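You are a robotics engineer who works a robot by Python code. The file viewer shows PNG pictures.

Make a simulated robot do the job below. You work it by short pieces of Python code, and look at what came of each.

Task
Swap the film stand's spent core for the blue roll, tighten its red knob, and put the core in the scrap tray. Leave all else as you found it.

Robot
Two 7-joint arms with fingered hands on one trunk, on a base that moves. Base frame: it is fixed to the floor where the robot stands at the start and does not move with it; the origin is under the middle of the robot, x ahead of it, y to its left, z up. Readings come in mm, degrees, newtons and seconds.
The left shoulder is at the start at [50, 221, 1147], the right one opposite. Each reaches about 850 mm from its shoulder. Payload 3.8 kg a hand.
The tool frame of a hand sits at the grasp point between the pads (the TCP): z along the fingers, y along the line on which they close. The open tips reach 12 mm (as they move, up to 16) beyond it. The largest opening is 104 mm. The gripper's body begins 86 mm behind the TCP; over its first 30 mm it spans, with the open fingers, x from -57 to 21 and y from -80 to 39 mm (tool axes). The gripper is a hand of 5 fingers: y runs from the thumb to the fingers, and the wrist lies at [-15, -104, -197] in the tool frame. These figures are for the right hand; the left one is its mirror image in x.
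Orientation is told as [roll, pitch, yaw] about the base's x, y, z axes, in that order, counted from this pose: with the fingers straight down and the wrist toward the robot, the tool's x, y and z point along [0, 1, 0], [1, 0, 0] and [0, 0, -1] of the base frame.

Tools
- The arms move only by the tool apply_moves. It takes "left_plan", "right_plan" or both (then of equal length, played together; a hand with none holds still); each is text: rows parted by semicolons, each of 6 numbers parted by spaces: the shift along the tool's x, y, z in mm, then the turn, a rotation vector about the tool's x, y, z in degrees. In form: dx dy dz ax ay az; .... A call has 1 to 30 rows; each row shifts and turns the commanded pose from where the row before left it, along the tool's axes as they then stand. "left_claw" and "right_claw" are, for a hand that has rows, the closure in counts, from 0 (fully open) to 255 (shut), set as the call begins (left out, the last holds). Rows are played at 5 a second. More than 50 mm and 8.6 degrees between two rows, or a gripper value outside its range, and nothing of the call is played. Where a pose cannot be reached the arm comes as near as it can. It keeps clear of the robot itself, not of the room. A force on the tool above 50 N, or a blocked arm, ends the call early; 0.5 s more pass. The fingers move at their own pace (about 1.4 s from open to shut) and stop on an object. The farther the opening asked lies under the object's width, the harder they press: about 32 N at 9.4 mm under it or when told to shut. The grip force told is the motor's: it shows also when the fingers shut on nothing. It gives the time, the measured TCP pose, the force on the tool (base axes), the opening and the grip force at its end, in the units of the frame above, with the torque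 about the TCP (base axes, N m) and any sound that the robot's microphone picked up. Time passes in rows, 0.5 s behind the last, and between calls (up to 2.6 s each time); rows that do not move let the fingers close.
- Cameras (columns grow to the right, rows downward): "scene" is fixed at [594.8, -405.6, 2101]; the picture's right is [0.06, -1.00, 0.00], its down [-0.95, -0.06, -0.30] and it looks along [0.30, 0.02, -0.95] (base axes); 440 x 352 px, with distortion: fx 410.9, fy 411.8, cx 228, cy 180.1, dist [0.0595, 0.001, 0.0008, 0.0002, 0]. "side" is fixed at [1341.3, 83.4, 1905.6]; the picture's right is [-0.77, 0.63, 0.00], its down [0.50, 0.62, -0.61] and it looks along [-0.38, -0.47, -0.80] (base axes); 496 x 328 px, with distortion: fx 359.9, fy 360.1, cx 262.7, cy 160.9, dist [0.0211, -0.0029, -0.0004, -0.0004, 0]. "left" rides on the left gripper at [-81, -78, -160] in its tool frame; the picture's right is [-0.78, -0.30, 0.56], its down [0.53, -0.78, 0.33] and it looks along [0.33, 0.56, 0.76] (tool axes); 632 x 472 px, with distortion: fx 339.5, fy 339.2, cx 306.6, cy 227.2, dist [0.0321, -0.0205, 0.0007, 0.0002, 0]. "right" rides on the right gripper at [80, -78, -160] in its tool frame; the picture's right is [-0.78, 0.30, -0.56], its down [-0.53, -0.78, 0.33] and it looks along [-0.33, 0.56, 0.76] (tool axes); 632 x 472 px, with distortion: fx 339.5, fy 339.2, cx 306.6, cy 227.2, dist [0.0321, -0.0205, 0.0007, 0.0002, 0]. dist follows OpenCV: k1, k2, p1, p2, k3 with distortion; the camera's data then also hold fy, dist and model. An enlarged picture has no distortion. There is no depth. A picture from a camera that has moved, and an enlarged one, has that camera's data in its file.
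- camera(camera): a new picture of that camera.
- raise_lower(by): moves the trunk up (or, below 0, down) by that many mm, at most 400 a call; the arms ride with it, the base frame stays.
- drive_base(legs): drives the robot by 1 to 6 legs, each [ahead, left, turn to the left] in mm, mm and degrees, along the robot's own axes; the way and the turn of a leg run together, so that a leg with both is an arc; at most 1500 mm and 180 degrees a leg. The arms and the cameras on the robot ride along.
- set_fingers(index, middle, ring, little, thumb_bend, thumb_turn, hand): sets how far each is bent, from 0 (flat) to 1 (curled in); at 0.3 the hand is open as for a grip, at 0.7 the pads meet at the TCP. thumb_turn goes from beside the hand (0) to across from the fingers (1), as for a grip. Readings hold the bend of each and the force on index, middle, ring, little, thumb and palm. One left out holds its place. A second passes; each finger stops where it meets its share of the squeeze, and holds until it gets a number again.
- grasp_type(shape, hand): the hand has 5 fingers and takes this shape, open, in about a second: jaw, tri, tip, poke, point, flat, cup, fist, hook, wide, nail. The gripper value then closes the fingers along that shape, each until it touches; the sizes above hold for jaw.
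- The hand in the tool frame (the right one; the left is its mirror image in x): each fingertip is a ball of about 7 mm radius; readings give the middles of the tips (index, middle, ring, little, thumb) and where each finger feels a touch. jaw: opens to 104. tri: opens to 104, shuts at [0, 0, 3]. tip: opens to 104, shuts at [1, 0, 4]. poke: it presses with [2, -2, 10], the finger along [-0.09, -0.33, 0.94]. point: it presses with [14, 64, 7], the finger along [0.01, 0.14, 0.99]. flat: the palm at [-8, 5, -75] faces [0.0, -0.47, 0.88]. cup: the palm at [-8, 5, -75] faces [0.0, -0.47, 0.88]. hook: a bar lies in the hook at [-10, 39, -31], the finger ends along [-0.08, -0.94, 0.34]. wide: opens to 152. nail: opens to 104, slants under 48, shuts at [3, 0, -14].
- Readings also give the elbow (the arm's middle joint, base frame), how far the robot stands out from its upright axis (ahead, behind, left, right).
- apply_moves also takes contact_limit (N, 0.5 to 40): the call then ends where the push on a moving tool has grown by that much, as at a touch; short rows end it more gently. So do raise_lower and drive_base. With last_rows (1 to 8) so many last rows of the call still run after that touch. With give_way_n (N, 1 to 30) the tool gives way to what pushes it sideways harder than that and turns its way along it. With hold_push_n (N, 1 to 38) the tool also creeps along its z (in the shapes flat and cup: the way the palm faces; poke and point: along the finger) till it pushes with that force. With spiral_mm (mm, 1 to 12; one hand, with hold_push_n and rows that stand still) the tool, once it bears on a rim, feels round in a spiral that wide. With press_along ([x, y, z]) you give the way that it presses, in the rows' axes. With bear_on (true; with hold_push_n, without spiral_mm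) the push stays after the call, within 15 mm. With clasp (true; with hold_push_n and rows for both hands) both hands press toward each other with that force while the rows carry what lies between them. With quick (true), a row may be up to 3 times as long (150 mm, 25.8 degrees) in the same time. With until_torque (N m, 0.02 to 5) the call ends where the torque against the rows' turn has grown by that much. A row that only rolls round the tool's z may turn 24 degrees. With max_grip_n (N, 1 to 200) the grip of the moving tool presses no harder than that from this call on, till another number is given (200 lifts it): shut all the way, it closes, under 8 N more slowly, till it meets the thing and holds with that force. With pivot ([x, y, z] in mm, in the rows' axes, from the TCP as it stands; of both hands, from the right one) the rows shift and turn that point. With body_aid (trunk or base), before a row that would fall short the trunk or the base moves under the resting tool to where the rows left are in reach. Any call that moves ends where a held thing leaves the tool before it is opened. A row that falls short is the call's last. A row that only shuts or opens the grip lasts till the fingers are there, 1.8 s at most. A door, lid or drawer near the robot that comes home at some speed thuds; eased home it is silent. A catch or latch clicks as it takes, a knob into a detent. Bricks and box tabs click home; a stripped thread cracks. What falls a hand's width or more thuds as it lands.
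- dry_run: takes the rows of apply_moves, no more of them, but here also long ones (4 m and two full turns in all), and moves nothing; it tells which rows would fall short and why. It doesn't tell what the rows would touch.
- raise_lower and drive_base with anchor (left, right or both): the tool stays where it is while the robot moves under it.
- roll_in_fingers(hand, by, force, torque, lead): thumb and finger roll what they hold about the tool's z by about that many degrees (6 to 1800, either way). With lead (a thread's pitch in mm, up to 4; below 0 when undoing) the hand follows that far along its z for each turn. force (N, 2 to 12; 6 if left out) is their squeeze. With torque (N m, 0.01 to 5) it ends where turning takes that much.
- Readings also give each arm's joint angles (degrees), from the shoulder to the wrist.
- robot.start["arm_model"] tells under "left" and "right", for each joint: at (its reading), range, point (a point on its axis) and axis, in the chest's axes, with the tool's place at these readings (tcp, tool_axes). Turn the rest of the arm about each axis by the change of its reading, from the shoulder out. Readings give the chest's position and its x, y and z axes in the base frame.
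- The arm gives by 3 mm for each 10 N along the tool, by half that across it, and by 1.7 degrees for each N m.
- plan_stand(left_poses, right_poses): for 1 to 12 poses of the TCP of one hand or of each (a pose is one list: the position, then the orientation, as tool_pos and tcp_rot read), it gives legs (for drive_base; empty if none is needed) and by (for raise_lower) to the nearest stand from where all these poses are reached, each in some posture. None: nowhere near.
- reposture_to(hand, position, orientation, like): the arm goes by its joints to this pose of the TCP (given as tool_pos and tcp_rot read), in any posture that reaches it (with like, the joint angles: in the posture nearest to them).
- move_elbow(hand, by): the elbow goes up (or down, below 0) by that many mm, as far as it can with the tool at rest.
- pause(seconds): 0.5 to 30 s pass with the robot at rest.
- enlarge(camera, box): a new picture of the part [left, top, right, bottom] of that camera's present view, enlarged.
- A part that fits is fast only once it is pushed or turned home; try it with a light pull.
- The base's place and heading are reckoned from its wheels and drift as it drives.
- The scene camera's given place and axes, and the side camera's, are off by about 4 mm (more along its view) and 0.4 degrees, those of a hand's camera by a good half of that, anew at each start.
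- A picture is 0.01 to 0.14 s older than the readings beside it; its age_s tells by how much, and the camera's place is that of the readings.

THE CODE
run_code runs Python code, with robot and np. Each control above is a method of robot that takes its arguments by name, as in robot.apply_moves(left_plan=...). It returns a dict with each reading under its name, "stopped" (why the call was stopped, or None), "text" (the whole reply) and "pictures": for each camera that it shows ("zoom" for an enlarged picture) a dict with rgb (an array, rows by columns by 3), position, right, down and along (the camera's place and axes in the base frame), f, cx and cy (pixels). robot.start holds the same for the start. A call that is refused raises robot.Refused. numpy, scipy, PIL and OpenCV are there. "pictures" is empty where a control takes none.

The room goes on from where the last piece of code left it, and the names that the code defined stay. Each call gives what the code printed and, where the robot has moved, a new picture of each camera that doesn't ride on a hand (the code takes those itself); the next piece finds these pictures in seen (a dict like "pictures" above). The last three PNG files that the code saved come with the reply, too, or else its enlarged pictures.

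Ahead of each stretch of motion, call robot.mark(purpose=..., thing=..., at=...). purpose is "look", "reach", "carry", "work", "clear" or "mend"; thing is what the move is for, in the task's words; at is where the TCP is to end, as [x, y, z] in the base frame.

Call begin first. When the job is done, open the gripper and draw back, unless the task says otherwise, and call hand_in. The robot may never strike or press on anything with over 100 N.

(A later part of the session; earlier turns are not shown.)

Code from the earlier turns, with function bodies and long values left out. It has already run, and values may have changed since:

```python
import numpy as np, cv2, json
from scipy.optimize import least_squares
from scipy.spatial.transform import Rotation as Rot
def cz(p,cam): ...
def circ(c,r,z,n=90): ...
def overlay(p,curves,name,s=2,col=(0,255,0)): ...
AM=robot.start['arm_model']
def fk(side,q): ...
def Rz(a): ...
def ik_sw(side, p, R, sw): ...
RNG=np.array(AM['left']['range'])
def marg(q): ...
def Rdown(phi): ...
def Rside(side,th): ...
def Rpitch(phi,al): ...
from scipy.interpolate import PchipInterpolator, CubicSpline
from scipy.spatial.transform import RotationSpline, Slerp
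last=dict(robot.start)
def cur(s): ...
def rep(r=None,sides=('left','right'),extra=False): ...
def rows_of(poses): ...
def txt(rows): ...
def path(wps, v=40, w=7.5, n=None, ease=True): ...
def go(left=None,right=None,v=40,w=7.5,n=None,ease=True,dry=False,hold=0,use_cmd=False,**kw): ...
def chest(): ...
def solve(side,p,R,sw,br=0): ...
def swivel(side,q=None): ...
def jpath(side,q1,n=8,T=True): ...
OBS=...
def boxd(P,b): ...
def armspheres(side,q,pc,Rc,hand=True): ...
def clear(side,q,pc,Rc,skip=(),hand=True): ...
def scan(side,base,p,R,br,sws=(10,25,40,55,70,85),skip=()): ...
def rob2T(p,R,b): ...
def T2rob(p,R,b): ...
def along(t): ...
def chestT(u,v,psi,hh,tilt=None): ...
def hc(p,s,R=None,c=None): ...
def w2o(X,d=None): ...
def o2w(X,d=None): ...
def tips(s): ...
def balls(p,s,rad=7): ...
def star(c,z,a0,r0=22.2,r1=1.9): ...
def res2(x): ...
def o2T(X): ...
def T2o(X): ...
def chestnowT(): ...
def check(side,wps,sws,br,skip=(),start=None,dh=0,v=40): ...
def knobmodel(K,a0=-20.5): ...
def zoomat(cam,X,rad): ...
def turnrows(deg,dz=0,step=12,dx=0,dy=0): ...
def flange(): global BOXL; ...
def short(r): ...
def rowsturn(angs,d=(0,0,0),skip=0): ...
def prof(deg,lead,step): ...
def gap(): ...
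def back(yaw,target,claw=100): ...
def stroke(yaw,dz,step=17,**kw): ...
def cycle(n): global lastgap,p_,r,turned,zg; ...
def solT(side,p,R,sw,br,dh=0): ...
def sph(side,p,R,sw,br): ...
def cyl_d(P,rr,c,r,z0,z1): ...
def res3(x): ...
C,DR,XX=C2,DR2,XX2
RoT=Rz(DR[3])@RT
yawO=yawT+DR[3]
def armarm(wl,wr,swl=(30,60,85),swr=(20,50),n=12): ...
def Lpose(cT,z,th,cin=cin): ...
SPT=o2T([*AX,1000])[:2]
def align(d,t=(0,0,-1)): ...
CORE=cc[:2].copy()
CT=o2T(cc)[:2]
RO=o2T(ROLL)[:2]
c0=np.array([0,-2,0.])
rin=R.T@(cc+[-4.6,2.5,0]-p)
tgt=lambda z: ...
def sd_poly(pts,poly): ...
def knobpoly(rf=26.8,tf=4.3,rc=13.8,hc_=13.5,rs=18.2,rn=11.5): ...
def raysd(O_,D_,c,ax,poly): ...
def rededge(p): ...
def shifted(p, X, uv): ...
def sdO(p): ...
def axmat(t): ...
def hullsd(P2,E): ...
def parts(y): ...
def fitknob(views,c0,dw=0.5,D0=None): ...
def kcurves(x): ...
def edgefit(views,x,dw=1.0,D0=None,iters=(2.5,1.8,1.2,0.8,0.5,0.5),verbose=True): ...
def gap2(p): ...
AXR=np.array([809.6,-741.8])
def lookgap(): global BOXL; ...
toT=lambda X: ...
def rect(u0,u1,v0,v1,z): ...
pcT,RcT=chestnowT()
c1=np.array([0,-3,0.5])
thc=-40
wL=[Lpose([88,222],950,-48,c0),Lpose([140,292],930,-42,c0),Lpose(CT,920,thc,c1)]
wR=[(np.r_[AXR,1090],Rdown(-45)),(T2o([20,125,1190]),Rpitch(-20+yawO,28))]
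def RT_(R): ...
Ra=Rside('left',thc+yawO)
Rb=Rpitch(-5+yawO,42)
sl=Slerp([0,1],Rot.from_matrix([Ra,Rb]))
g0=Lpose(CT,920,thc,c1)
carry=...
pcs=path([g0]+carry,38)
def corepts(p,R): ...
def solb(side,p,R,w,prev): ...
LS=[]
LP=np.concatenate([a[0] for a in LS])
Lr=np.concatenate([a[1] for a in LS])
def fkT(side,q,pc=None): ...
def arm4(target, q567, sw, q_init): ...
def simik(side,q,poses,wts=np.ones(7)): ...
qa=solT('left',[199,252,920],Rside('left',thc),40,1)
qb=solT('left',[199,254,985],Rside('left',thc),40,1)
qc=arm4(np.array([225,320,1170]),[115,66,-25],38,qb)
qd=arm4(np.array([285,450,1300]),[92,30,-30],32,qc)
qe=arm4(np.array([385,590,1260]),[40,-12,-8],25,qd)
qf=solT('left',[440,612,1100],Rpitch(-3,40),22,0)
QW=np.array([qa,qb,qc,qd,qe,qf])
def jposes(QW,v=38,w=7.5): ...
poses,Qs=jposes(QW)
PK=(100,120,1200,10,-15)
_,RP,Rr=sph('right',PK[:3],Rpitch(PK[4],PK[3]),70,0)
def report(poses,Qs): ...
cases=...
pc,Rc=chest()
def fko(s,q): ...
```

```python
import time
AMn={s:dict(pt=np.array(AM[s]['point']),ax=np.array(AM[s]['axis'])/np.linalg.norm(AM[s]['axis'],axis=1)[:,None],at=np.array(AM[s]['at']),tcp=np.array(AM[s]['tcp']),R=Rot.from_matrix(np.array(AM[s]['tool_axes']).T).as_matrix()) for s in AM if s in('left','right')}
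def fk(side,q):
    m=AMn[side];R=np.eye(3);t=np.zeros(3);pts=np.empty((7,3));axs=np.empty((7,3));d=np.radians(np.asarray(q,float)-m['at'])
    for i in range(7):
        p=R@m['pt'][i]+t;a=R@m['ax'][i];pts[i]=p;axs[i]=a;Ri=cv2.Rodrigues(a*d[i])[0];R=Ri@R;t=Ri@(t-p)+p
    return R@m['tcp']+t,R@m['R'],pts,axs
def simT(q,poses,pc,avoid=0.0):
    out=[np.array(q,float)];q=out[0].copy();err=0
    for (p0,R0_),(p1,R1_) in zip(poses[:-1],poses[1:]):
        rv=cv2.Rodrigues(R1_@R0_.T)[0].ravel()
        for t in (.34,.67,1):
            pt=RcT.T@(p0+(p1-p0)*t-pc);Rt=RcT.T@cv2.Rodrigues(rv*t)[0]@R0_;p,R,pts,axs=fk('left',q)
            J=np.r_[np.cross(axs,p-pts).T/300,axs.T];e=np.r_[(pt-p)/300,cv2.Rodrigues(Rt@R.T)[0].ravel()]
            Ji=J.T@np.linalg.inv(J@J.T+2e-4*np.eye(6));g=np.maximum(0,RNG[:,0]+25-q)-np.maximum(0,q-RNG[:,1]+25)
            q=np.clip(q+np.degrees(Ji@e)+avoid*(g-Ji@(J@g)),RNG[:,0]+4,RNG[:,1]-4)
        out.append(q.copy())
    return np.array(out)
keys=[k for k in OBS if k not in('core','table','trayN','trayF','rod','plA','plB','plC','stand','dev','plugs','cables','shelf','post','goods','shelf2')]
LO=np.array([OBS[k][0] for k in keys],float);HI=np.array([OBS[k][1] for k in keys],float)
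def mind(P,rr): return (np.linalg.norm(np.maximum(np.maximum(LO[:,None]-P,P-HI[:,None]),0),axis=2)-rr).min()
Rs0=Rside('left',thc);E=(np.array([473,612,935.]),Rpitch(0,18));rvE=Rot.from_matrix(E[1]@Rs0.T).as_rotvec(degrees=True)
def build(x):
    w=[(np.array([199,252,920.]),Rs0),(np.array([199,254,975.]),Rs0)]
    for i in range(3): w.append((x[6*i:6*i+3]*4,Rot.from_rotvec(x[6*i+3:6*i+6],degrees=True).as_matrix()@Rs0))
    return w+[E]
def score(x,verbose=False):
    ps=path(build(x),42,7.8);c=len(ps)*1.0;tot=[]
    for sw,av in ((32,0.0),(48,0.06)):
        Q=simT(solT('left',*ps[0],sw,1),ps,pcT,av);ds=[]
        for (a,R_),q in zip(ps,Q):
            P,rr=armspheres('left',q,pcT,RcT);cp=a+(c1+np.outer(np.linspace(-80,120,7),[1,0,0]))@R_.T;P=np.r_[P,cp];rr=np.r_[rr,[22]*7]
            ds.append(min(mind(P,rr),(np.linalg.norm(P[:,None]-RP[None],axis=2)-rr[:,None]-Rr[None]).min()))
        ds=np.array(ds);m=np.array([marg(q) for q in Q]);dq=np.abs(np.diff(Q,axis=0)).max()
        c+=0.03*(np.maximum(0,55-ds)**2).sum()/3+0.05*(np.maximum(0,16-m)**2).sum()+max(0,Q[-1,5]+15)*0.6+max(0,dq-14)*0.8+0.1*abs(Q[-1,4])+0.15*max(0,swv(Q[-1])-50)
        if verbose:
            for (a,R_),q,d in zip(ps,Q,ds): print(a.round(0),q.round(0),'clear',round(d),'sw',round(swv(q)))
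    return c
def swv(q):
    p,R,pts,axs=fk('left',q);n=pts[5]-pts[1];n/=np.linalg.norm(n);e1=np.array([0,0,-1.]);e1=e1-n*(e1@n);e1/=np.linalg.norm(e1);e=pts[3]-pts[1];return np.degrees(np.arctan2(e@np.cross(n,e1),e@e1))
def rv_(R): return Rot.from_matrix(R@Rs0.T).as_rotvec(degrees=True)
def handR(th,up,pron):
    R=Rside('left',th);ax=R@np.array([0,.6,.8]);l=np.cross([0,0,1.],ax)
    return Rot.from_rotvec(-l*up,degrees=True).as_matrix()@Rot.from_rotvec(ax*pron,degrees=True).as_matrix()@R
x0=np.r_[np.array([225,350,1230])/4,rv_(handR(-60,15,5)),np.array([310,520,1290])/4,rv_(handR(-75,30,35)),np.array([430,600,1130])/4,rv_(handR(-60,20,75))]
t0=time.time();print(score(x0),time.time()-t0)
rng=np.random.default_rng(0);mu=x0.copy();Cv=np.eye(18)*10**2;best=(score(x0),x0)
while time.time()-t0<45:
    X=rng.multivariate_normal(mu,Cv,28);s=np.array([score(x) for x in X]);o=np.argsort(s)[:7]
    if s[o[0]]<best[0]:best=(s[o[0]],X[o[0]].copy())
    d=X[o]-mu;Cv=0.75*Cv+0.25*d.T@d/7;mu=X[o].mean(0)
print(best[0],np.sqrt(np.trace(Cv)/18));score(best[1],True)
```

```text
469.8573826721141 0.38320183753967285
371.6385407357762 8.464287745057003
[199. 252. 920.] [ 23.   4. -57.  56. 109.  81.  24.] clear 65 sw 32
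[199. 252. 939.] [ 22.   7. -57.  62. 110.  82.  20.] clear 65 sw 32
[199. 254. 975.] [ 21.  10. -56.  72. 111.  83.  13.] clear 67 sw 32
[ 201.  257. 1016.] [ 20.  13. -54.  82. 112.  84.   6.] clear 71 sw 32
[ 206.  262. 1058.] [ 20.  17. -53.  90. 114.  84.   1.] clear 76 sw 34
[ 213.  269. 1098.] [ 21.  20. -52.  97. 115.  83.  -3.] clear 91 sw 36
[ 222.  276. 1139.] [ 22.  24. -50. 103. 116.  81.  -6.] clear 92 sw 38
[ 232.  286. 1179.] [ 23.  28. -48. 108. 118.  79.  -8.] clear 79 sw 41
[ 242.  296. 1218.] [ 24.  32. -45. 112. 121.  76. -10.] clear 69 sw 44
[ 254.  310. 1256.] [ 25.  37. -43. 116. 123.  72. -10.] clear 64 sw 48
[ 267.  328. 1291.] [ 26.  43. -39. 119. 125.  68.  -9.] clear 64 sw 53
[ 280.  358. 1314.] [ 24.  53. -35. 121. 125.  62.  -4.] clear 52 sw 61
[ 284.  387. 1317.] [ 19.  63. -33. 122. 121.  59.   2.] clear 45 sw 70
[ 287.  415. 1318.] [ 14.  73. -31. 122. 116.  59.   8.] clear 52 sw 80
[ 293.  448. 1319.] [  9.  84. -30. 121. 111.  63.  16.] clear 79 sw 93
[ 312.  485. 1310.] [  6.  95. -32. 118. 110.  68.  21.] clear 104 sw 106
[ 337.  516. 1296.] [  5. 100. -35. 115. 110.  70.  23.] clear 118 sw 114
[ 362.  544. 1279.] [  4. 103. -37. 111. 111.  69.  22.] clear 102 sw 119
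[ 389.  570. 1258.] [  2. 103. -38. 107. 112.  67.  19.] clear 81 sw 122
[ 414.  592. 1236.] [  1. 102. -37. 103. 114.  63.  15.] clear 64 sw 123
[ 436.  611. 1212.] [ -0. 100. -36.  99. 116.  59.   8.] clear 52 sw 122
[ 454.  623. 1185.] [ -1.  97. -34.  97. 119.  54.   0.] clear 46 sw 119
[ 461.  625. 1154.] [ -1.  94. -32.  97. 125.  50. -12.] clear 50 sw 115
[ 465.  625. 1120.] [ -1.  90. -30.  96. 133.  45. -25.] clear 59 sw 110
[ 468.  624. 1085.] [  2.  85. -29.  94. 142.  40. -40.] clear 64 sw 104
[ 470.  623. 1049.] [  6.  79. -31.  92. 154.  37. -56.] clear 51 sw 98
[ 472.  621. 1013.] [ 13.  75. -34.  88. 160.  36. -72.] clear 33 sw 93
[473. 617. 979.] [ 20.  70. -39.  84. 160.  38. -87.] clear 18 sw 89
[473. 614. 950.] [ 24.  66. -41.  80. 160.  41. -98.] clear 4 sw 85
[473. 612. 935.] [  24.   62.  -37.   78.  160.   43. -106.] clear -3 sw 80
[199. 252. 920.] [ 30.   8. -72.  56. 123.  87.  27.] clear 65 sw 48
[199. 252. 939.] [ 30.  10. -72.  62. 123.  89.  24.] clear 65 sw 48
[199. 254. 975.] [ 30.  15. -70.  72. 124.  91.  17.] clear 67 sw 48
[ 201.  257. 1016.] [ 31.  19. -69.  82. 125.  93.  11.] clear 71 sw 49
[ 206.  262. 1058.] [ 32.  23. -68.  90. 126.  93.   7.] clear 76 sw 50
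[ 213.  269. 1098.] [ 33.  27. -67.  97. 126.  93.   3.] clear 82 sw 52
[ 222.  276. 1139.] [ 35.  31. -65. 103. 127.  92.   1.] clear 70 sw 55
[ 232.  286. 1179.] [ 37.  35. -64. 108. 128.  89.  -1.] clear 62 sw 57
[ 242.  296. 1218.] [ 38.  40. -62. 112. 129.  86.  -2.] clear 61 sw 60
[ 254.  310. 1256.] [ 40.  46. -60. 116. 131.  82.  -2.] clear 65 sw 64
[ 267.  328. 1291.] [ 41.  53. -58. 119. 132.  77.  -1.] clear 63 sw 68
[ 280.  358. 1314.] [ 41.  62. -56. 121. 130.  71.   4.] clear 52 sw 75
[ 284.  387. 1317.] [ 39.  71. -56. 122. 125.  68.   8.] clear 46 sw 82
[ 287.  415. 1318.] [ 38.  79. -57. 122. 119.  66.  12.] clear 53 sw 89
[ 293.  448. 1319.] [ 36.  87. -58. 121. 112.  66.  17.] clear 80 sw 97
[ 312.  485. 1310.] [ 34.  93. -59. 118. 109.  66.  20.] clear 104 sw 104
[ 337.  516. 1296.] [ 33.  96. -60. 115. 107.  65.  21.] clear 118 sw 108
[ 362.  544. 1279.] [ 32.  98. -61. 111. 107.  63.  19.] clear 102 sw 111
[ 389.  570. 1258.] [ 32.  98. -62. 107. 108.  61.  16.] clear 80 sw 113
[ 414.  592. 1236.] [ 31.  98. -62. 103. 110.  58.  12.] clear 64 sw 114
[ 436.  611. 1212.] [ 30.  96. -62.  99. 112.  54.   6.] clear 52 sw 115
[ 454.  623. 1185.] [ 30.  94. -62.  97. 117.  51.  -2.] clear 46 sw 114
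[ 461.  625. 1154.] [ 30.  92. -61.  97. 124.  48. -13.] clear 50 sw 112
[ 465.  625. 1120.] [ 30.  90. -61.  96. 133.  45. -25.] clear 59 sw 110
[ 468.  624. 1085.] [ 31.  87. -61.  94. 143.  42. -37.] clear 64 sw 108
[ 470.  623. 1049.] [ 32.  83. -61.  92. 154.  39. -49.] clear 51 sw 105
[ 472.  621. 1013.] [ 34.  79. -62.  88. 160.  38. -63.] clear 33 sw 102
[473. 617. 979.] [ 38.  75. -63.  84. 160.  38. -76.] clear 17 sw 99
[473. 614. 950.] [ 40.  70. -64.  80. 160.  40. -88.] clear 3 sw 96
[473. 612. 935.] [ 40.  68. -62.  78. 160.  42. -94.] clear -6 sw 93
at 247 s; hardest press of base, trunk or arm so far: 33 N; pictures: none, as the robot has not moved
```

```python
import os; print(os.cpu_count())
bT=o2T([*last['robot x, y, heading'][:2],0]);psiT=last['robot x, y, heading'][2]-yawO
def selfd(P,rr):
    Pr=(P-bT)@Rz(psiT);d1=boxd(Pr,([-150,-150,300],[105,150,920]));d2=boxd(Pr,([-130,-130,900],[70,130,1120]))
    d3=np.hypot(np.maximum(np.hypot(Pr[:,0]+26,Pr[:,1])-150,0),np.maximum(1100-Pr[:,2],0))
    return (np.minimum(np.minimum(d1,d2),d3)-rr)[5:].min()
def build(x):
    w=[(np.array([199,252,920.]),Rs0),(np.array([192,258,965.]),Rs0)]
    for i in range(len(x)//6): w.append((x[6*i:6*i+3]*3,Rot.from_rotvec(x[6*i+3:6*i+6],degrees=True).as_matrix()@Rs0))
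    return w+[E]
def score(x,verbose=False,sims=((36,0.02),(50,0.05))):
    ps=path(build(x),42,7.8);c=len(ps)*1.0
    for sw,av in sims:
        Q=simT(solT('left',*ps[0],sw,1),ps,pcT,av);ds=[];ss=[]
        for (a,R_),q in zip(ps,Q):
            P,rr=armspheres('left',q,pcT,RcT);cp=a+(c1+np.outer(np.linspace(-80,120,7),[1,0,0]))@R_.T
            P=np.r_[P[:-12],P[-12:],cp];rr=np.r_[rr,[22]*7]
            # fingers are closed on the core: draw their spheres in
            P[-14:-9]-=R_[:,1]*np.array([16,16,30,30,30])[:,None]
            ds.append(min(mind(P,rr),(np.linalg.norm(P[:,None]-RP[None],axis=2)-rr[:,None]-Rr[None]).min()));ss.append(selfd(P,rr))
        ds=np.array(ds);ss=np.array(ss);m=np.array([marg(q) for q in Q]);dq=np.abs(np.diff(Q,axis=0)).max()
        c+=0.02*(np.maximum(0,50-ds)**2).sum()+0.02*(np.maximum(0,40-ss)**2).sum()+0.05*(np.maximum(0,16-m)**2).sum()+max(0,Q[-1,5]+15)*0.6+max(0,dq-14)*0.8+0.1*abs(Q[-1,4])+0.3*max(0,swv(Q[-1])-45)
        if verbose:
            for (a,R_),q,d,s_ in zip(ps,Q,ds,ss): print(a.round(0),q.round(0),'clear',round(d),'self',round(s_),'sw',round(swv(q)))
    return c
x0=np.r_[np.array([70,380,1040])/3,rv_(handR(-60,0,0)),np.array([45,500,1060])/3,rv_(handR(-82,8,10)),np.array([170,610,1090])/3,rv_(handR(-72,18,50)),np.array([350,620,1050])/3,rv_(handR(-45,0,85))]
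print(score(x0,True,((40,0.03),)))
```

```text
2
[199. 252. 920.] [ 26.   6. -65.  56. 116.  84.  26.] clear 65 self 55 sw 40
[197. 253. 939.] [ 25.   9. -64.  62. 116.  85.  22.] clear 66 self 65 sw 40
[189. 261. 972.] [ 24.  13. -63.  74. 117.  88.  15.] clear 74 self 82 sw 39
[163. 281. 996.] [ 20.  20. -64.  88. 117.  90.  10.] clear 96 self 99 sw 39
[ 133.  305. 1012.] [ 16.  27. -66. 100. 115.  91.   8.] clear 83 self 86 sw 40
[ 104.  332. 1024.] [ 13.  34. -69. 110. 114.  91.   7.] clear 62 self 67 sw 40
[  79.  363. 1035.] [  9.  43. -71. 119. 111.  90.   9.] clear 48 self 47 sw 42
[  64.  399. 1044.] [  6.  54. -74. 127. 108.  86.  14.] clear 39 self 19 sw 50
[  55.  433. 1050.] [  4.  65. -76. 130. 101.  83.  22.] clear 38 self 24 sw 69
[  48.  466. 1054.] [  3.  75. -79. 130.  93.  81.  29.] clear 38 self 61 sw 102
[  45.  504. 1061.] [  1.  83. -81. 130.  85.  83.  34.] clear 39 self 104 sw 139
[  56.  535. 1069.] [ -0.  88. -81. 130.  84.  87.  32.] clear 38 self 126 sw 154
[  75.  558. 1075.] [ -0.  92. -82. 129.  84.  91.  29.] clear 54 self 138 sw 159
[  96.  576. 1080.] [  0.  95. -81. 128.  85.  94.  25.] clear 62 self 149 sw 160
[ 120.  592. 1085.] [  1.  97. -81. 126.  87.  95.  22.] clear 64 self 162 sw 159
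[ 147.  604. 1089.] [  2.  98. -80. 124.  90.  96.  18.] clear 64 self 176 sw 157
[ 180.  611. 1090.] [  4.  98. -78. 121.  94.  95.  14.] clear 54 self 189 sw 152
[ 209.  614. 1087.] [  6.  98. -76. 121.  99.  92.   8.] clear 45 self 200 sw 147
[ 235.  616. 1083.] [  7.  99. -74. 121. 105.  88.   1.] clear 36 self 211 sw 143
[ 259.  617. 1078.] [  9.  98. -72. 121. 112.  85.  -6.] clear 29 self 225 sw 138
[ 283.  619. 1072.] [ 11.  97. -70. 121. 119.  81. -15.] clear 25 self 243 sw 133
[ 308.  619. 1065.] [ 13.  96. -67. 119. 126.  77. -24.] clear 22 self 253 sw 127
[ 336.  620. 1055.] [ 15.  93. -64. 117. 134.  73. -34.] clear 20 self 269 sw 121
[ 369.  620. 1041.] [ 18.  89. -61. 112. 143.  67. -45.] clear 25 self 282 sw 114
[ 400.  619. 1017.] [ 21.  84. -59. 105. 153.  59. -55.] clear 21 self 281 sw 108
[425. 617. 992.] [ 25.  79. -57.  97. 160.  51. -65.] clear 13 self 278 sw 102
[447. 615. 967.] [ 29.  74. -56.  89. 160.  45. -76.] clear 5 self 273 sw 97
[464. 613. 946.] [ 32.  69. -55.  82. 160.  42. -89.] clear -1 self 269 sw 93
[473. 612. 935.] [ 33.  66. -52.  78. 160.  42. -98.] clear -5 self 265 sw 89
418.3314063139383
at 247 s; hardest press of base, trunk or arm so far: 33 N; pictures: none, as the robot has not moved
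```

```python
mL=AMn['left']
def brod(a,th):
    K=np.zeros(a.shape[:-1]+(3,3));K[...,0,1]=-a[...,2];K[...,0,2]=a[...,1];K[...,1,0]=a[...,2];K[...,1,2]=-a[...,0];K[...,2,0]=-a[...,1];K[...,2,1]=a[...,0]
    return np.eye(3)+np.sin(th)[...,None,None]*K+(1-np.cos(th))[...,None,None]*(K@K)
def bexp(v):
    th=np.linalg.norm(v,axis=-1);return brod(v/np.maximum(th,1e-9)[...,None],th)
def bfk(Q,pc):
    n=len(Q);R=np.tile(RcT,(n,1,1));t=np.tile(pc,(n,1)).astype(float);pts=np.empty((n,7,3));axs=np.empty((n,7,3));d=np.radians(Q-mL['at'])
    for i in range(7):
        p=R@mL['pt'][i]+t;a=R@mL['ax'][i];pts[:,i]=p;axs[:,i]=a;Ri=brod(a,d[:,i]);R=Ri@R;t=np.einsum('nij,nj->ni',Ri,t-p)+p
    return R@mL['tcp']+t,R@mL['R'],pts,axs
HS=np.array([(15,-70,-152),(15,-40,-115),(35,0,-90),(0,0,-90),(-80,-78,-160),(-8,36,-45),(42,34,-50),(-8,32,0),(45,30,-18),(0,-30,0),(-5,-48,-50)]+[(x_,-3,0.5) for x_ in np.linspace(-62,102,6)],float)
HR=np.array([42,42,26,26,28,17,17,12,12,10,16]+[25]*6,float)
AR=np.array([38]*3+[50]*2+[36]*5+[42]*2,float);ALLR=np.r_[AR,HR]
def bsph(p,R,pts,axs):
    S_,E_,W_=pts[:,1],pts[:,3],pts[:,5]
    L=[S_+(E_-S_)*t for t in(.5,.7,.85)]+[E_+axs[:,3]*t for t in(-28,28)]+[E_+(W_-E_)*t for t in(.2,.35,.5,.65,.8)]+[W_+axs[:,5]*t for t in(-22,22)]
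    return np.concatenate([np.stack(L,1),p[:,None]+np.einsum('nij,kj->nki',R,HS)],1)
def bbox(P,lo,hi): return np.linalg.norm(np.maximum(np.maximum(lo-P,P-hi),0),axis=-1)
def bsim(q0,Ps,Rs,pc,av,mg=32,sub=2):
    n,T=Ps.shape[:2];Q=np.tile(q0,(n,1)).astype(float);out=[Q.copy()];sp=[];er=[]
    for k in range(1,T):
        for s in range(sub+ (1 if k==T-1 else 0)):
            t=min((s+1)/sub,1);p,R,pts,axs=bfk(Q,pc);pt=Ps[:,k-1]*(1-t)+Ps[:,k]*t;Rt=Rs[:,k-1]*(1-t)+Rs[:,k]*t
            D=Rt@R.transpose(0,2,1);e=np.c_[(pt-p)/300,0.5*np.stack([D[:,2,1]-D[:,1,2],D[:,0,2]-D[:,2,0],D[:,1,0]-D[:,0,1]],1)]
            if s==0: sp.append(bsph(p,R,pts,axs));er.append(np.linalg.norm(Ps[:,k-1]-p,axis=1))
            J=np.concatenate([np.cross(axs,p[:,None]-pts)/300,axs],2).transpose(0,2,1);Ji=J.transpose(0,2,1)@np.linalg.inv(J@J.transpose(0,2,1)+2e-4*np.eye(6))
            g=(np.maximum(0,RNG[:,0]+mg-Q)-np.maximum(0,Q-RNG[:,1]+mg))[...,None]
            Q=np.clip(Q+np.degrees((Ji@e[...,None])[...,0])+av*(g-Ji@(J@g))[...,0],RNG[:,0]+4,RNG[:,1]-4)
        out.append(Q.copy())
    p,R,pts,axs=bfk(Q,pc);sp.append(bsph(p,R,pts,axs));er.append(np.linalg.norm(Ps[:,-1]-p,axis=1))
    return np.stack(out,1),np.stack(sp,1),np.stack(er,1)
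# calibrate the limit avoidance on past left-arm moves
def toTp(ps): return np.array([[o2T(a) for a,b in ps]]),np.array([[RoT.T@b for a,b in ps]])
q_c4=np.array(cases[3][1]);p4,R4=fko('left',q_c4)
past=[(np.array(cases[0][1]),path([fko('left',cases[0][1]),(T2o([120,220,1100]),Rside('left',-57+yawO)),fko('left',cases[0][2])],36),57),
(q_c4,path([(p4,R4),(p4-20*R4[:,2]+[0,0,66],R4),Lpose([148,282],1086,-28,c0),Lpose(RO+[8,-22],1086,-50,c0),Lpose(RO,1042,-55,c0),Lpose(RO,968,-55,c0)],30),30),
(np.array(cases[2][1]),path([fko('left',cases[2][1]),fko('left',cases[2][2])],24),39),
(np.array([44.3,-3.7,-82.9,48.8,132.7,79.4,22.2]),path([fko('left',[44.3,-3.7,-82.9,48.8,132.7,79.4,22.2]),Lpose(SPT,1120,-55),Lpose(SPT,1198,-55),Lpose(SPT+[3,9],1214,-53),Lpose([178,165],1208,-42),Lpose([200,247],1110,-24),Lpose([200,247],968,-21)],33),45),
(np.array(cases[1][1]),path([fko('left',cases[1][1]),Lpose(RO+[6,-26],1090,-55,rin),Lpose([110,235],1195,-55,rin),Lpose(SPT+[-10,30],1226,-55,rin),Lpose(SPT,1222,-55,rin)],34),31)]
print('real',[a[2] for a in past])
for mg in (15,25,35,45):
    for av in (0.03,0.1,0.3):
        print(mg,av,[round(swv(bsim(q0,*toTp(ps),pcT,av,mg)[0][0,-1])) for q0,ps,_ in past])
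```

```text
real [57, 30, 39, 45, 31]
15 0.03 [78, 49, 33, 45, 30]
15 0.1 [77, 47, 33, 43, 30]
15 0.3 [75, 44, 33, 39, 30]
25 0.03 [76, 48, 33, 44, 30]
25 0.1 [71, 44, 34, 40, 30]
25 0.3 [64, 36, 36, 29, 31]
35 0.03 [74, 46, 35, 42, 30]
35 0.1 [65, 40, 37, 33, 29]
35 0.3 [52, 25, 44, 19, 31]
45 0.03 [72, 45, 34, 38, 28]
45 0.1 [58, 34, 37, 26, 26]
45 0.3 [40, 14, 40, 15, 28]
at 247 s; hardest press of base, trunk or arm so far: 33 N; pictures: none, as the robot has not moved
```

```python
import inspect
print({k:v for k,v in last.items() if k not in ('pictures','text')})
print(RNG)
for k,b in OBS.items(): print(k,b)
print(pcT,RcT,c0,c1,CT,DR)
from PIL import Image
a=robot.camera(camera='scene')['pictures']['scene'];b=robot.camera(camera='side')['pictures']['side']
Image.fromarray(a['rgb']).resize((1100,880),Image.LANCZOS).save('s1.png');Image.fromarray(b['rgb']).resize((1240,820),Image.LANCZOS).save('s2.png')
```

```text
{'stopped': None, 'clock': 246.9, 'left_tool_pos': [791.8, -670.0, 963.3], 'left_tcp_rot': [-89.8, -0.1, 13.9], 'left_ft_force': [-0.6, 0.0, -0.5], 'left_moment': [-0.01, -0.03, 0.02], 'left_width': 96.3, 'left_grip_force': 0.0, 'left_shape': 'jaw', 'left_bend': [0.33, 0.34, 0.34, 0.34, 0.33, 0.97], 'left_finger forces': [0.0, 0.0, 0.1, 0.0, 0.0, 0.0], 'left_fingertips': [[-5.9, 53.7, 4.2], [10.8, 53.5, 4.6], [28.1, 54.9, 0.1], [43.6, 53.3, -17.1], [-0.1, -55.8, 2.6]], 'left_joint angles': [36.8, 5.4, -85.9, 64.4, 129.0, 87.3, 22.0], 'left_elbow': [801.2, -256.0, 1094.2], 'right_tool_pos': [808.3, -744.0, 1047.8], 'right_tcp_rot': [0.4, -0.2, -46.4], 'right_ft_force': [-2.8, -1.9, -0.2], 'right_moment': [-0.01, -0.04, 0.7], 'right_width': 25.9, 'right_grip_force': 31.7, 'right_shape': 'tri', 'right_bend': [0.58, 0.59, 1.0, 1.0, 0.58, 1.0], 'right_finger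 forces': [22.0, 15.1, 0.1, 0.1, 37.9, 0.1], 'right_fingertips': [[9.9, 22.6, 4.2], [-8.2, 22.0, 4.1], [-24.9, -5.5, -65.9], [-36.9, -4.9, -69.3], [-2.7, -26.4, 3.0]], 'right_joint angles': [85.0, 22.5, -95.8, 74.8, 58.5, -54.4, 52.0], 'right_elbow': [405.6, -616.1, 1298.0], 'trunk travel left (down, up)': [-399.0, 58.0], 'robot x, y, heading': [512.9, -209.0, -58.6], 'stands out': [672.0, 318.0, 306.0, 376.0], 'chest position': [500.6, -183.4, 1327.8], 'chest axes': [[0.5182, -0.8552, -0.0104], [0.8552, 0.5182, 0.0006], [0.0049, -0.0092, 0.9999]], 'arm_model': {'left': {'at': [72.51, -1.35, -33.3, 86.49, 14.46, -109.96, 35.75], 'range': [[-66.0, 170.0], [-23.0, 147.0], [-147.0, 147.0], [2.0, 144.0], [-164.0, 164.0], [-115.0, 115.0], [-172.0, 172.0]], 'point': [[39.7, 152.2, 0.2], [39.7, 221.2, 0.2], [123.2, 219.2, -26.1], [325.2, 198.1, -63.8], [384.1, 140.8, 7.9], [450.2, 18.3, 182.1], [489.2, 18.3, 143.3]], 'axis': [[0.0, -1.0, 0.0001], [0.3003, 0.0001, 0.9538], [-0.9536, 0.0237, 0.3003], [-0.1838, -0.8356, -0.5176], [-0.2966, 0.5492, -0.7813], [-0.4119, -0.8116, -0.4142], [-0.7086, -0.0004, 0.7056]], 'slides': [False, False, False, False, False, False, False], 'tcp': [581.5, 3.3, 1.6], 'tool_axes': [[-0.0004, 1.0, 0.0001], [0.99, 0.0004, 0.1413], [0.1413, 0.0002, -0.99]]}, 'right': {'at': [9.51, 53.8, 50.43, 117.13, 67.12, -109.84, -2.27], 'range': [[-66.0, 170.0], [-23.0, 147.0], [-147.0, 147.0], [2.0, 144.0], [-164.0, 164.0], [-115.0, 115.0], [-172.0, 172.0]], 'point': [[39.7, -151.9, 0.2], [39.7, -221.0, 0.3], [48.3, -291.7, -50.8], [83.8, -470.1, -148.6], [137.8, -501.4, -59.2], [232.1, -509.7, 142.8], [271.1, -509.7, 103.9]], 'axis': [[0.0, -1.0, 0.0001], [-0.9862, 0.0, -0.1654], [0.0977, -0.807, -0.5824], [-0.8453, -0.3762, 0.3794], [0.423, -0.0372, 0.9054], [-0.0278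, -0.9992, -0.028], [0.7084, 0.0001, -0.7058]], 'slides': [False, False, False, False, False, False, False], 'tcp': [363.3, -494.6, -37.8], 'tool_axes': [[-0.0001, 1.0, 0.0], [0.99, 0.0001, 0.141], [0.141, 0.0, -0.99]]}}, 'the right forearm leant on something, up to 43 N': '', 'hardest press of base, trunk or arm so far': '33 N', 'stops so far': 1, 'the right forearm leant on something, up to 22 N': '', "right joints allow a turn about the tool's z of": [80.0, -70.0], 'cut short': 'leg 1', "left joints allow a turn about the tool's z of": [230.0, -80.0], 'left_mean force': [0.27, -0.05, 0.02], 'right_mean force': [-0.31, -0.22, 0.03], 'right_touch': [[8.5, 20.0, 4.2], [-5.4, 17.5, 3.9], None, None, [-0.8, -23.2, 1.2]], 'left_touch': [[-7.5, 20.2, 3.0], [10.5, 21.3, 1.7], [27.9, 23.2, -0.4], None, [-1.1, -37.1, -3.0]], 'stopped in row 6 (left hand)': "the force on the tool changed by as much as was asked; the commanded pose now lies on the row's line, as far along as the tool got", 'stopped in row 13 (left hand)': "the force on the tool changed by as much as was asked; the commanded pose now lies on the row's line, as far along as the tool got", 'stopped in row 14 (right hand)': "the force on the tool changed by as much as was asked; the commanded pose now lies on the row's line, as far along as the tool got", 'stopped in row 16 (right hand)': 'the torque grew by the amount asked; the commanded pose is now the measured one', 'stopped in row 6 (right hand)': 'the torque grew by the amount asked; the commanded pose is now the measured one'}
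[[ -66.  170.]
 [ -23.  147.]
 [-147.  147.]
 [   2.  144.]
 [-164.  164.]
 [-115.  115.]
 [-172.  172.]]
dev ([-800, -40, 1050], [-143, -5, 1142])
plugs ([-700, -5, 1045], [-230, 35, 1082])
cables ([-700, -5, 790], [-230, 45, 1060])
shelf ([-830, -500, 1040], [367, -35, 1130])
post ([330, -100, 0], [367, -35, 2000])
goods ([-830, -500, 1130], [330, -95, 1500])
shelf2 ([-830, -500, 1430], [367, -5, 1530])
table ([0, 0, 770], [640, 1245, 801])
frameR ([131, 465, 808], [335, 500, 1099])
frameRtop ([310, 465, 808], [335, 490, 1121])
frameL ([131, 815, 808], [335, 851, 1099])
frameLtop ([310, 826, 808], [335, 851, 1121])
sign ([40, 468, 808], [47, 846, 869])
roll ([128, 73, 820], [186, 131, 1058])
stand ([102, 47, 800], [212, 157, 825])
wall ([650, -500, 0], [900, 2000, 2500])
card ([415, 826, 808], [612, 1245, 1110])
plA ([310, 314, 808], [501, 409, 828])
plB ([285, 195, 808], [476, 286, 828])
plC ([110, 637, 808], [302, 736, 828])
rod ([152, 97, 800], [162, 107, 1042])
core ([np.float64(177.45453704821315), np.float64(229.52296609564485), 800], [np.float64(217.45453704821315), np.float64(269.52296609564485), 1000])
trayN ([493, 486, 800], [498, 774, 842])
trayF ([617, 486, 800], [622, 774, 842])
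[-330.01  512.71 1328.23] [[ 0.79  0.61  0.01]
 [-0.61  0.79 -0.01]
 [-0.01  0.    1.  ]] [ 0. -2.  0.] [ 0.  -3.   0.5] [197.45 249.52] [-7.2   3.33 -0.43 -0.3 ]
at 247 s; hardest press of base, trunk or arm so far: 33 N; pictures: s1.png, s2.png
```

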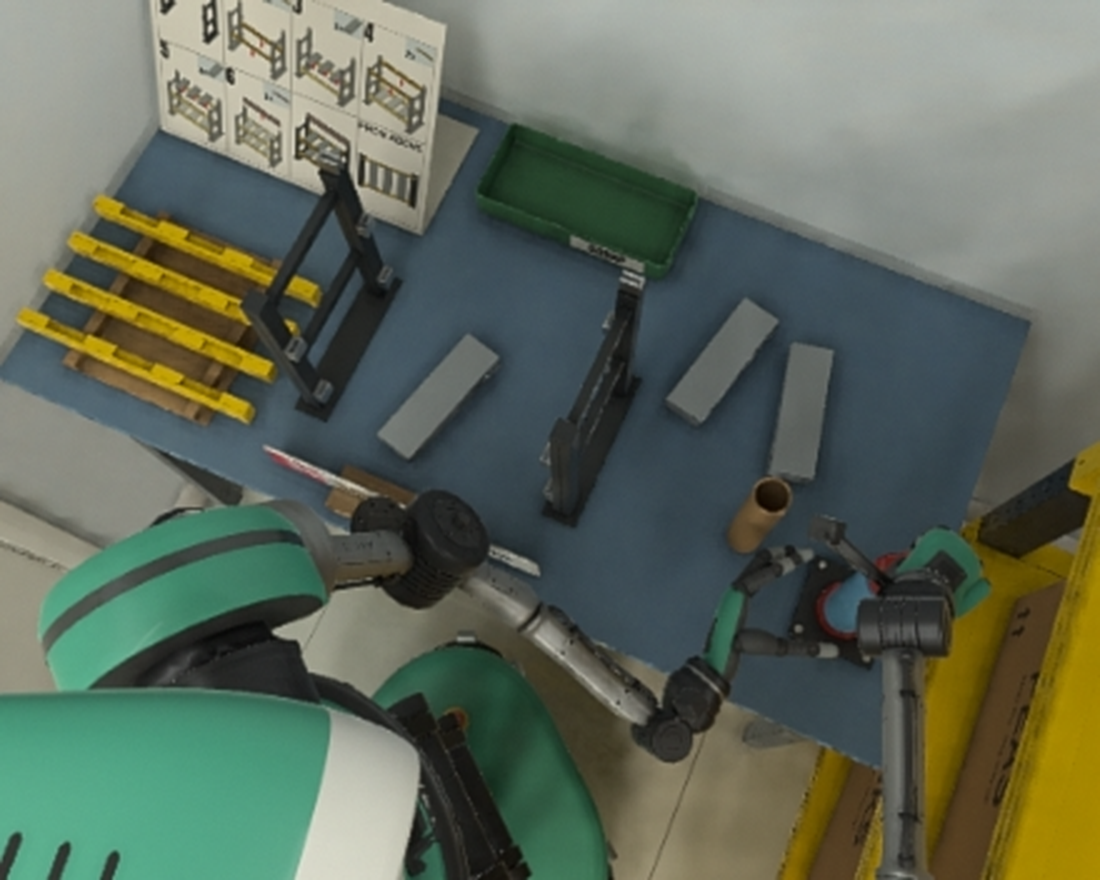

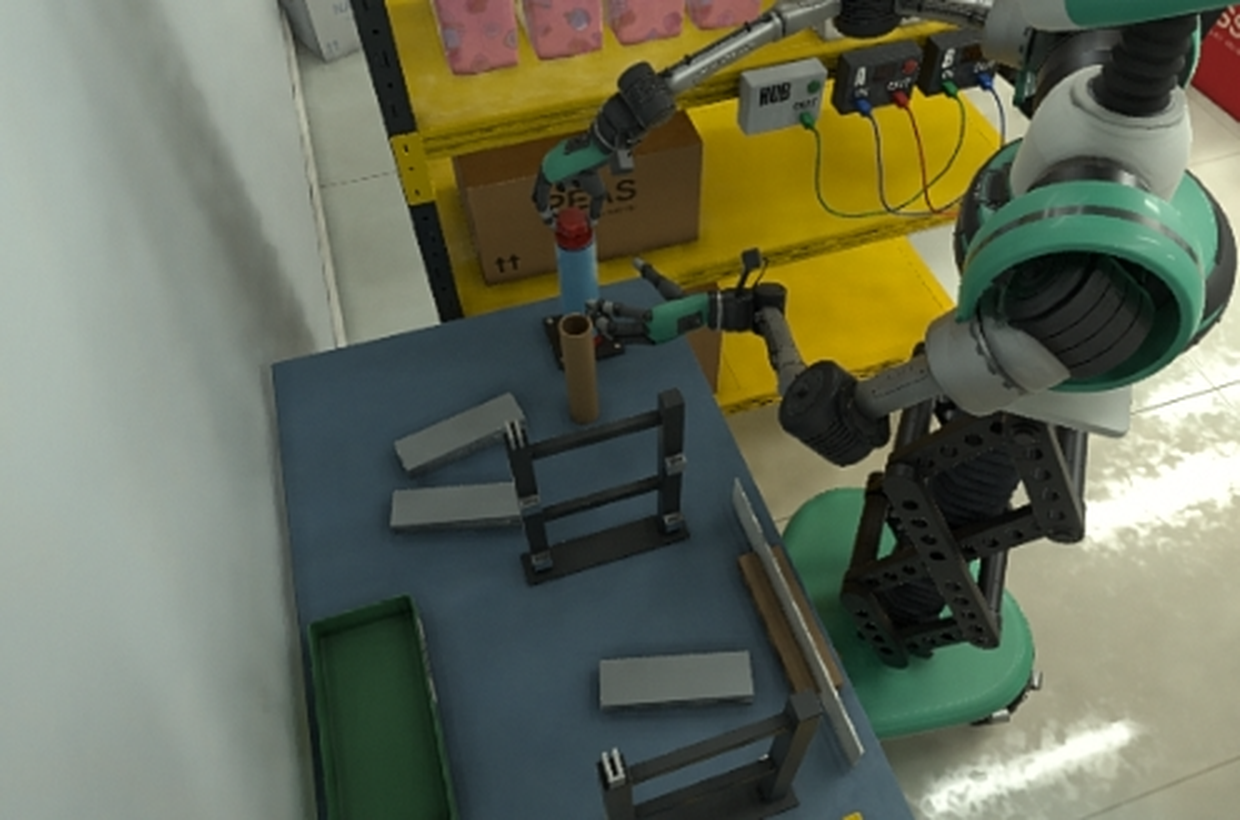

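```python
print(ALLR,LO.shape,HI.shape,LO,HI);print(E,Rs0)
print(RP.round(0),Rr)
print([ (o2T(a).round(0)) for a,b in wL],[ (o2T(a).round(0)) for a,b in wR])
import os;print(os.cpu_count())
```

```text
[38. 38. 38. 50. 50. 36. 36. 36. 36. 36. 42. 42. 42. 42. 26. 26. 28. 17. 17. 12. 12. 10. 16. 25. 25. 25. 25. 25. 25.] (8, 3) (8, 3) [[ 131.  465.  808.]
 [ 310.  465.  808.]
 [ 131.  815.  808.]
 [ 310.  826.  808.]
 [  40.  468.  808.]
 [ 128.   73.  820.]
 [ 650. -500.    0.]
 [ 415.  826.  808.]] [[ 335.  500. 1099.]
 [ 335.  490. 1121.]
 [ 335.  851. 1099.]
 [ 335.  851. 1121.]
 [  47.  846.  869.]
 [ 186.  131. 1058.]
 [ 900. 2000. 2500.]
 [ 612. 1245. 1110.]]
(array([473., 612., 935.]), array([[ 0.  ,  0.95,  0.31],
       [ 1.  ,  0.  ,  0.  ],
       [ 0.  ,  0.31, -0.95]])) [[ 0.    0.64  0.77]
 [ 0.    0.77 -0.64]
 [-1.    0.    0.  ]]
[[-435.  314. 1328.]
 [-418.  269. 1319.]
 [-401.  224. 1310.]
 [-384.  179. 1301.]
 [-367.  134. 1292.]
 [-351.   89. 1283.]
 [-334.   44. 1273.]
 [-327.   51. 1247.]
 [-340.   36. 1300.]
 [-334.   44. 1273.]
 [-297.   56. 1286.]
 [-259.   68. 1299.]
 [-222.   80. 1312.]
 [-185.   92. 1325.]
 [-148.  104. 1338.]
 [-111.  117. 1351.]
 [ -74.  129. 1363.]
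 [ -36.  141. 1376.]
 [ -41.  160. 1366.]
 [ -32.  122. 1386.]
 [   4.  130. 1338.]
 [  39.  121. 1306.]
 [  76.   90. 1289.]
 [  85.  124. 1289.]
 [  20.  224. 1344.]
 [ 144.  116. 1253.]
 [ 128.   69. 1258.]
 [ 161.  112. 1211.]
 [ 142.   62. 1228.]
 [ 155.   90. 1211.]
 [  43.  135. 1190.]
 [  41.  141. 1240.]] [80 80 60 38 38 38 38 50 50 36 36 36 36 36 36 36 36 36 42 42 42 42 26 26 28 17 17 12 12 12 10 16]
[array([ 89., 223., 950.]), array([141., 293., 930.]), array([199., 252., 920.])] [array([ 157.,  101., 1090.]), array([  20.,  125., 1190.])]
2
at 247 s; hardest press of base, trunk or arm so far: 33 N; pictures: none, as the robot has not moved
```

```python
import time
from scipy.interpolate import BSpline
wL=[Lpose([88,222],950,-48,c0),Lpose([140,292],930,-42,c0),Lpose(CT,920,-40,c1)]
wR=[(np.r_[AXR,1090],Rdown(-45)),(T2o([100,120,1200]),Rpitch(-15+yawO,10))]
qn=np.array(last['left_joint angles'])
Ps,Rs=toTp(path([cur('left')]+wL,26))
for av,mg in [(0,32),(.1,40),(.2,40)]:
    Q,S,er=bsim(qn,Ps,Rs,pcT,av,mg);print(av,mg,Q[0,-1].round(0),round(swv(Q[0,-1])),er.max().round(1))
qg=bsim(qn,Ps,Rs,pcT,.1,40)[0][0,-1]
print(HS)
for sw in (10,20,35,50,65):
    q=solT('left',E[0],E[1],sw,0);print(sw,q.round(0),clear('left',q,pcT,RcT,skip=('core',)),(RcT@fk('left',q)[2][3]+pcT).round(0))
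```

```text
0 32 [ 34.   9. -81.  56. 131.  91.  30.] 57 2.6
0.1 40 [ 30.   8. -73.  56. 124.  88.  27.] 49 2.6
0.2 40 [ 27.   7. -66.  56. 118.  85.  26.] 42 2.6
[[  15.   -70.  -152. ]
 [  15.   -40.  -115. ]
 [  35.     0.   -90. ]
 [   0.     0.   -90. ]
 [ -80.   -78.  -160. ]
 [  -8.    36.   -45. ]
 [  42.    34.   -50. ]
 [  -8.    32.     0. ]
 [  45.    30.   -18. ]
 [   0.   -30.     0. ]
 [  -5.   -48.   -50. ]
 [ -62.    -3.     0.5]
 [ -29.2   -3.     0.5]
 [   3.6   -3.     0.5]
 [  36.4   -3.     0.5]
 [  69.2   -3.     0.5]
 [ 102.    -3.     0.5]]
10 [ 18.  19.  24.  73.  -3. -44.  15.] (7, 'frameR') [ -12.  681. 1077.]
20 [ 16.  25.  17.  73.  -0. -44.  23.] (7, 'frameR') [  -7.  707. 1084.]
35 [ 14.  34.   7.  73.   3. -43.  35.] (7, 'frameR') [   5.  744. 1101.]
50 [ 13.  44.  -5.  73.   6. -43.  48.] (7, 'frameR') [  20.  773. 1127.]
65 [ 16.  53. -19.  73.  10. -42.  60.] (7, 'frameR') [  37.  794. 1159.]
at 247 s; hardest press of base, trunk or arm so far: 33 N; pictures: none, as the robot has not moved
```

```python
def RpT(yaw,al): return Rpitch(yaw,al)   # table-frame orientation
E2=(np.array([475.,632,1000]),RpT(0,20))
def basis(n,T):
    k=3;t=np.r_[[0]*k,np.linspace(0,1,n-k+1),[1]*k];return BSpline(t,np.eye(n),k)(np.linspace(0,1,T))
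NT=24;Bm=basis(6,NT)
LO2=np.r_[LO,[[310,314,800],[285,195,800],[110,637,800]]];HI2=np.r_[HI,[[501,409,828],[476,286,828],[302,736,828]]]
def mkpath(X,q0,pc,Eend):
    n=len(X);qe=np.array([solT('left',Eend[0],Eend[1],s,0) for s in (0,20,40,60)])
    s=np.clip(X[:,-1],0,60);qE=np.stack([np.interp(s,[0,20,40,60],qe[:,j]) for j in range(7)],1)
    C=np.concatenate([np.tile(q0,(n,1,1)),X[:,:28].reshape(n,4,7),qE[:,None]],1)
    Qs=np.einsum('tk,nkj->ntj',Bm,C);p,R,_,_=bfk(Qs.reshape(-1,7),pc)
    return p.reshape(n,NT,3),R.reshape(n,NT,3,3),Qs
def bswv(Q,pc):
    p,R,pts,axs=bfk(Q,pc);n=pts[:,5]-pts[:,1];n/=np.linalg.norm(n,axis=1)[:,None];e1=np.array([0,0,-1.])+n*n[:,2:3];e1/=np.linalg.norm(e1,axis=1)[:,None];e=pts[:,3]-pts[:,1]
    return np.degrees(np.arctan2((e*np.cross(n,e1)).sum(1),(e*e1).sum(1)))
MODELS=[(0.0,32),(.1,40),(.25,40)]
def cost(X,q0,pc,Eend,verbose=False):
    Ps,Rs,Qs=mkpath(X,q0,pc,Eend);c=np.zeros(len(X))
    dp=np.linalg.norm(np.diff(Ps,axis=1),axis=2);tr=np.einsum('ntij,ntij->nt',Rs[:,1:],Rs[:,:-1]);da=np.degrees(np.arccos(np.clip((tr-1)/2,-1,1)))
    c+=dp.sum(1)/40+da.sum(1)/7.5
    c+=np.linalg.norm(np.diff(Ps,2,axis=1),axis=2).sum(1)/40
    # first motion: up off the table
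    cb=(Ps+np.einsum('ntij,j->nti',Rs,[120,-3,0]))
    z0=cb[:,:1,2];c+=np.maximum(0,z0+np.minimum(np.linalg.norm(cb[:,:,:2]-cb[:,:1,:2],axis=2)*.7,50)-cb[:,:,2]).sum(1)*.5
    for av,mg in MODELS:
        Q,S,er=bsim(q0,Ps,Rs,pc,av,mg,sub=1)
        d=(bbox(S[:,:,:,None],LO2,HI2)-ALLR[:,None]);d[:,:3,-6:,8:]=99;dm=d.min(axis=(2,3))
        dR=(np.linalg.norm(S[:,::2,10:,None]-RP[None,None,None,16:],axis=-1)-ALLR[10:,None]-Rr[16:]).min(axis=(2,3))
        sw=bswv(Q[:,-1],pc);m=np.minimum(Q-RNG[:,0],RNG[:,1]-Q).min(2)
        c+=(np.maximum(0,50-dm)**2).sum(1)/300+(np.maximum(0,40-dR)**2).sum(1)/300+np.maximum(0,np.abs(Q[:,-1,4])-25)*.3+np.maximum(0,sw-35)*.3+(np.maximum(0,25-m)).sum(1)*.2+np.maximum(0,er-12).sum(1)*.1
        c+=np.abs(np.diff(Q,axis=1)).sum((1,2))/100
        if verbose: print(av,mg,'clear',dm[0].round(0),'R',dR[0].min().round(0),'q',Q[0,-1].round(0),'sw',bswv(Q[0],pc).round(0),'err',er[0].max().round(0),'marg',m[0].min().round(0))
    if verbose: print('len',dp.sum(1).round(0),'rot',da.sum(1).round(0));print(Ps[0].round(0)[::2].T)
    return c
qA=np.array(solve('right',*wR[-1],60,0));RP,Rr=armspheres('right',qA,pcT,RcT)
qE=solT('left',*E2,20,0)
x0=np.r_[np.array([qg+(qE-qg)*t for t in(.1,.35,.65,.9)]).ravel(),20];x0[:28].reshape(4,7)[:,0]+=[12,35,35,12]
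t0=time.time();print(cost(x0[None],qg,pcT,E2,True));cost(np.tile(x0,(100,1)),qg,pcT,E2);print(time.time()-t0)
```

```text
0.0 32 clear [ 81.  62.  51.  42.  27.  35.  56.  81.  97. 113. 129. 144. 158. 166. 148. 129. 112.  97.  78.  62.  61.  27.  -3.  11.] R 79.0 q [  92.   76. -122.   88.  160.   42.  -79.] sw [ 48.  53.  57.  61.  64.  67.  70.  72.  74.  75.  76.  78.  79.  80.  81.  82.  85.  88.  92.  97. 102. 107. 110. 113.] err 81.0 marg 4.0
0.1 40 clear [ 81.  62.  51.  42.  27.  34.  56.  81.  96. 112. 129. 144. 158. 166. 148. 129. 112.  97.  78.  62.  61.  27.  -3.  11.] R 79.0 q [  91.   76. -121.   88.  160.   42.  -79.] sw [ 48.  53.  57.  61.  64.  67.  69.  71.  73.  75.  76.  77.  78.  79.  81.  82.  84.  88.  92.  97. 102. 107. 110. 112.] err 81.0 marg 4.0
0.25 40 clear [ 81.  62.  51.  43.  27.  34.  56.  80.  95. 112. 128. 143. 157. 166. 148. 129. 112.  97.  78.  62.  61.  27.  -3.  12.] R 79.0 q [  89.   76. -120.   88.  160.   42.  -80.] sw [ 48.  53.  57.  60.  63.  66.  69.  71.  73.  74.  76.  77.  78.  79.  80.  82.  84.  87.  92.  97. 102. 107. 110. 112.] err 80.0 marg 4.0
len [1275.] rot [180.]
[[ 199.  261.  301.  320.  330.  342.  365.  401.  446.  487.  508.  495.]
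 [ 252.  191.  154.  142.  148.  164.  185.  215.  260.  331.  435.  563.]
 [ 920. 1042. 1175. 1295. 1385. 1436. 1449. 1423. 1358. 1261. 1147. 1042.]]
[425.69]
0.9968485832214355
at 247 s; hardest press of base, trunk or arm so far: 33 N; pictures: none, as the robot has not moved
```

```python
def cem(x0,sig,q0,pc,Eend,it=15,n=120,seed=0,tmax=50):
    rng=np.random.default_rng(seed);mu=x0.copy();C=np.diag(sig**2);best=(1e9,x0);t0=time.time()
    for k in range(it):
        X=rng.multivariate_normal(mu,C,n);X[0]=mu;X[1]=best[1];c=cost(X,q0,pc,Eend);o=np.argsort(c)[:n//5]
        if c[o[0]]<best[0]: best=(c[o[0]],X[o[0]].copy())
        w=np.log(len(o)+.5)-np.log(np.arange(1,len(o)+1));w/=w.sum();D=X[o]-mu;mu=mu+w@D;C=.8*C+.2*(D.T*w)@D
        if time.time()-t0>tmax: break
    return best,mu,C
x0=np.array([qg+(qE-qg)*t for t in(.1,.35,.65,.9)]);x0[:,0]+=[10,25,25,10];x0[:,4]=[120,110,80,25];x0[:,5]=[70,10,-35,-45];x0[:,6]=[20,-10,-10,10]
x0=np.r_[x0.ravel(),20]
print(cost(x0[None],qg,pcT,E2,True))
best,mu,C=cem(x0,np.r_[np.tile([8,8,12,8,15,15,15],4),10.],qg,pcT,E2,it=40,tmax=45)
print(best[0]);cost(best[1][None],qg,pcT,E2,True)
```

```text
0.0 32 clear [ 81.  61.  49.  31.  29.  20.  24.  40.  56.  71.  84.  96. 102. 101.  91.  81.  68.  54.  40.  26. 104.  59.  63.  34.] R 72.0 q [ 111.   72. -143.   84.   19.  -35.  107.] sw [ 48.  52.  56.  59.  62.  66.  69.  72.  75.  77.  79.  80.  82.  85.  88.  89.  89.  81. 112.  99. 114. 112. 116. 119.] err 148.0 marg 4.0
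0.1 40 clear [ 81.  61.  49.  31.  29.  20.  24.  40.  55.  70.  83.  95. 102. 101.  91.  81.  69.  54.  33.  32.  27.  26.  12.  31.] R 72.0 q [  87.   76. -116.   83.   20.  -37.   97.] sw [ 48.  52.  55.  59.  62.  65.  69.  72.  74.  76.  78.  80.  82.  84.  87.  89.  88.  80. 108.  93.  98. 108. 110. 112.] err 56.0 marg 27.0
0.25 40 clear [ 81.  61.  49.  31.  29.  20.  23.  38.  54.  69.  82.  95. 101. 101.  91.  81.  69.  54.  31.  38.  33.  30.  13.  31.] R 72.0 q [ 46.  77. -67.  83.  19. -40.  84.] sw [ 48.  52.  55.  58.  62.  65.  68.  71.  73.  76.  77.  79.  81.  84.  87.  88.  88.  79. 102.  87.  83.  90.  94.  98.] err 37.0 marg 27.0
len [1031.] rot [168.]
[[ 199.  256.  291.  304.  306.  308.  319.  343.  381.  428.  466.  480.]
 [ 252.  188.  132.   97.   88.  100.  127.  167.  225.  309.  423.  560.]
 [ 920.  990. 1067. 1142. 1203. 1241. 1251. 1236. 1198. 1141. 1078. 1022.]]
[272.26]
75.79801321155604
0.0 32 clear [81. 58. 48. 48. 44. 52. 63. 73. 63. 55. 62. 77. 81. 73. 65. 61. 59. 54. 52. 58. 60. 55. 54. 34.] R 78.0 q [ 12.  34.  15.  83.   6. -50.  27.] sw [48. 50. 52. 54. 58. 61. 65. 69. 71. 72. 71. 73. 78. 77. 73. 66. 56. 48. 46. 44. 42. 38. 34. 30.] err 12.0 marg 26.0
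0.1 40 clear [81. 58. 48. 48. 43. 50. 62. 72. 63. 54. 62. 77. 81. 73. 65. 61. 60. 52. 51. 58. 58. 52. 52. 34.] R 78.0 q [ 12.  35.  14.  83.   7. -50.  29.] sw [48. 50. 51. 54. 57. 60. 64. 67. 69. 70. 68. 71. 77. 76. 71. 64. 56. 50. 48. 46. 44. 41. 36. 32.] err 12.0 marg 27.0
0.25 40 clear [81. 58. 48. 48. 43. 49. 60. 69. 63. 54. 61. 78. 79. 73. 65. 61. 61. 50. 49. 58. 56. 49. 48. 34.] R 79.0 q [ 11.  37.  12.  83.   7. -50.  31.] sw [48. 49. 51. 53. 56. 59. 62. 65. 67. 67. 65. 68. 76. 74. 70. 63. 56. 52. 49. 48. 46. 44. 39. 35.] err 12.0 marg 27.0
len [971.] rot [161.]
[[ 199.  299.  379.  434.  459.  475.  491.  502.  504.  499.  490.  483.]
 [ 252.  179.  160.  173.  205.  237.  265.  290.  328.  397.  484.  575.]
 [ 920. 1095. 1187. 1231. 1247. 1251. 1247. 1237. 1217. 1184. 1130. 1044.]]
at 247 s; hardest press of base, trunk or arm so far: 33 N; pictures: none, as the robot has not moved
```

```python
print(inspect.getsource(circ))
xb=best[1].copy()
cv=[o2w(circ(np.r_[CORE[:2],z],20.5)) for z in (800.5,999.5)]
for cam in('scene','side'):
    z=zoomat(cam,np.r_[CORE[:2],920],170);overlay(cz(z,cam),cv,f'z_{cam}.png',s=1)
check('left',wL,(35,55,70),1,skip=('core',),v=26);check('right',wR,(50,70,85),0,skip=('roll','rod'))
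print(armarm(wL,wR,swr=(50,80)))
```

```text
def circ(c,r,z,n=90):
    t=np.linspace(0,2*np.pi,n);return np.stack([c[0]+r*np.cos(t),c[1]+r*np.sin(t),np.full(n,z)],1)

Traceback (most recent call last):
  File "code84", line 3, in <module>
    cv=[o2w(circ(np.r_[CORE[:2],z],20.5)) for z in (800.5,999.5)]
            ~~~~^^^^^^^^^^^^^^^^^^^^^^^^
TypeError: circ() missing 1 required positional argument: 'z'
at 247 s; hardest press of base, trunk or arm so far: 33 N; pictures: none, as the robot has not moved
```

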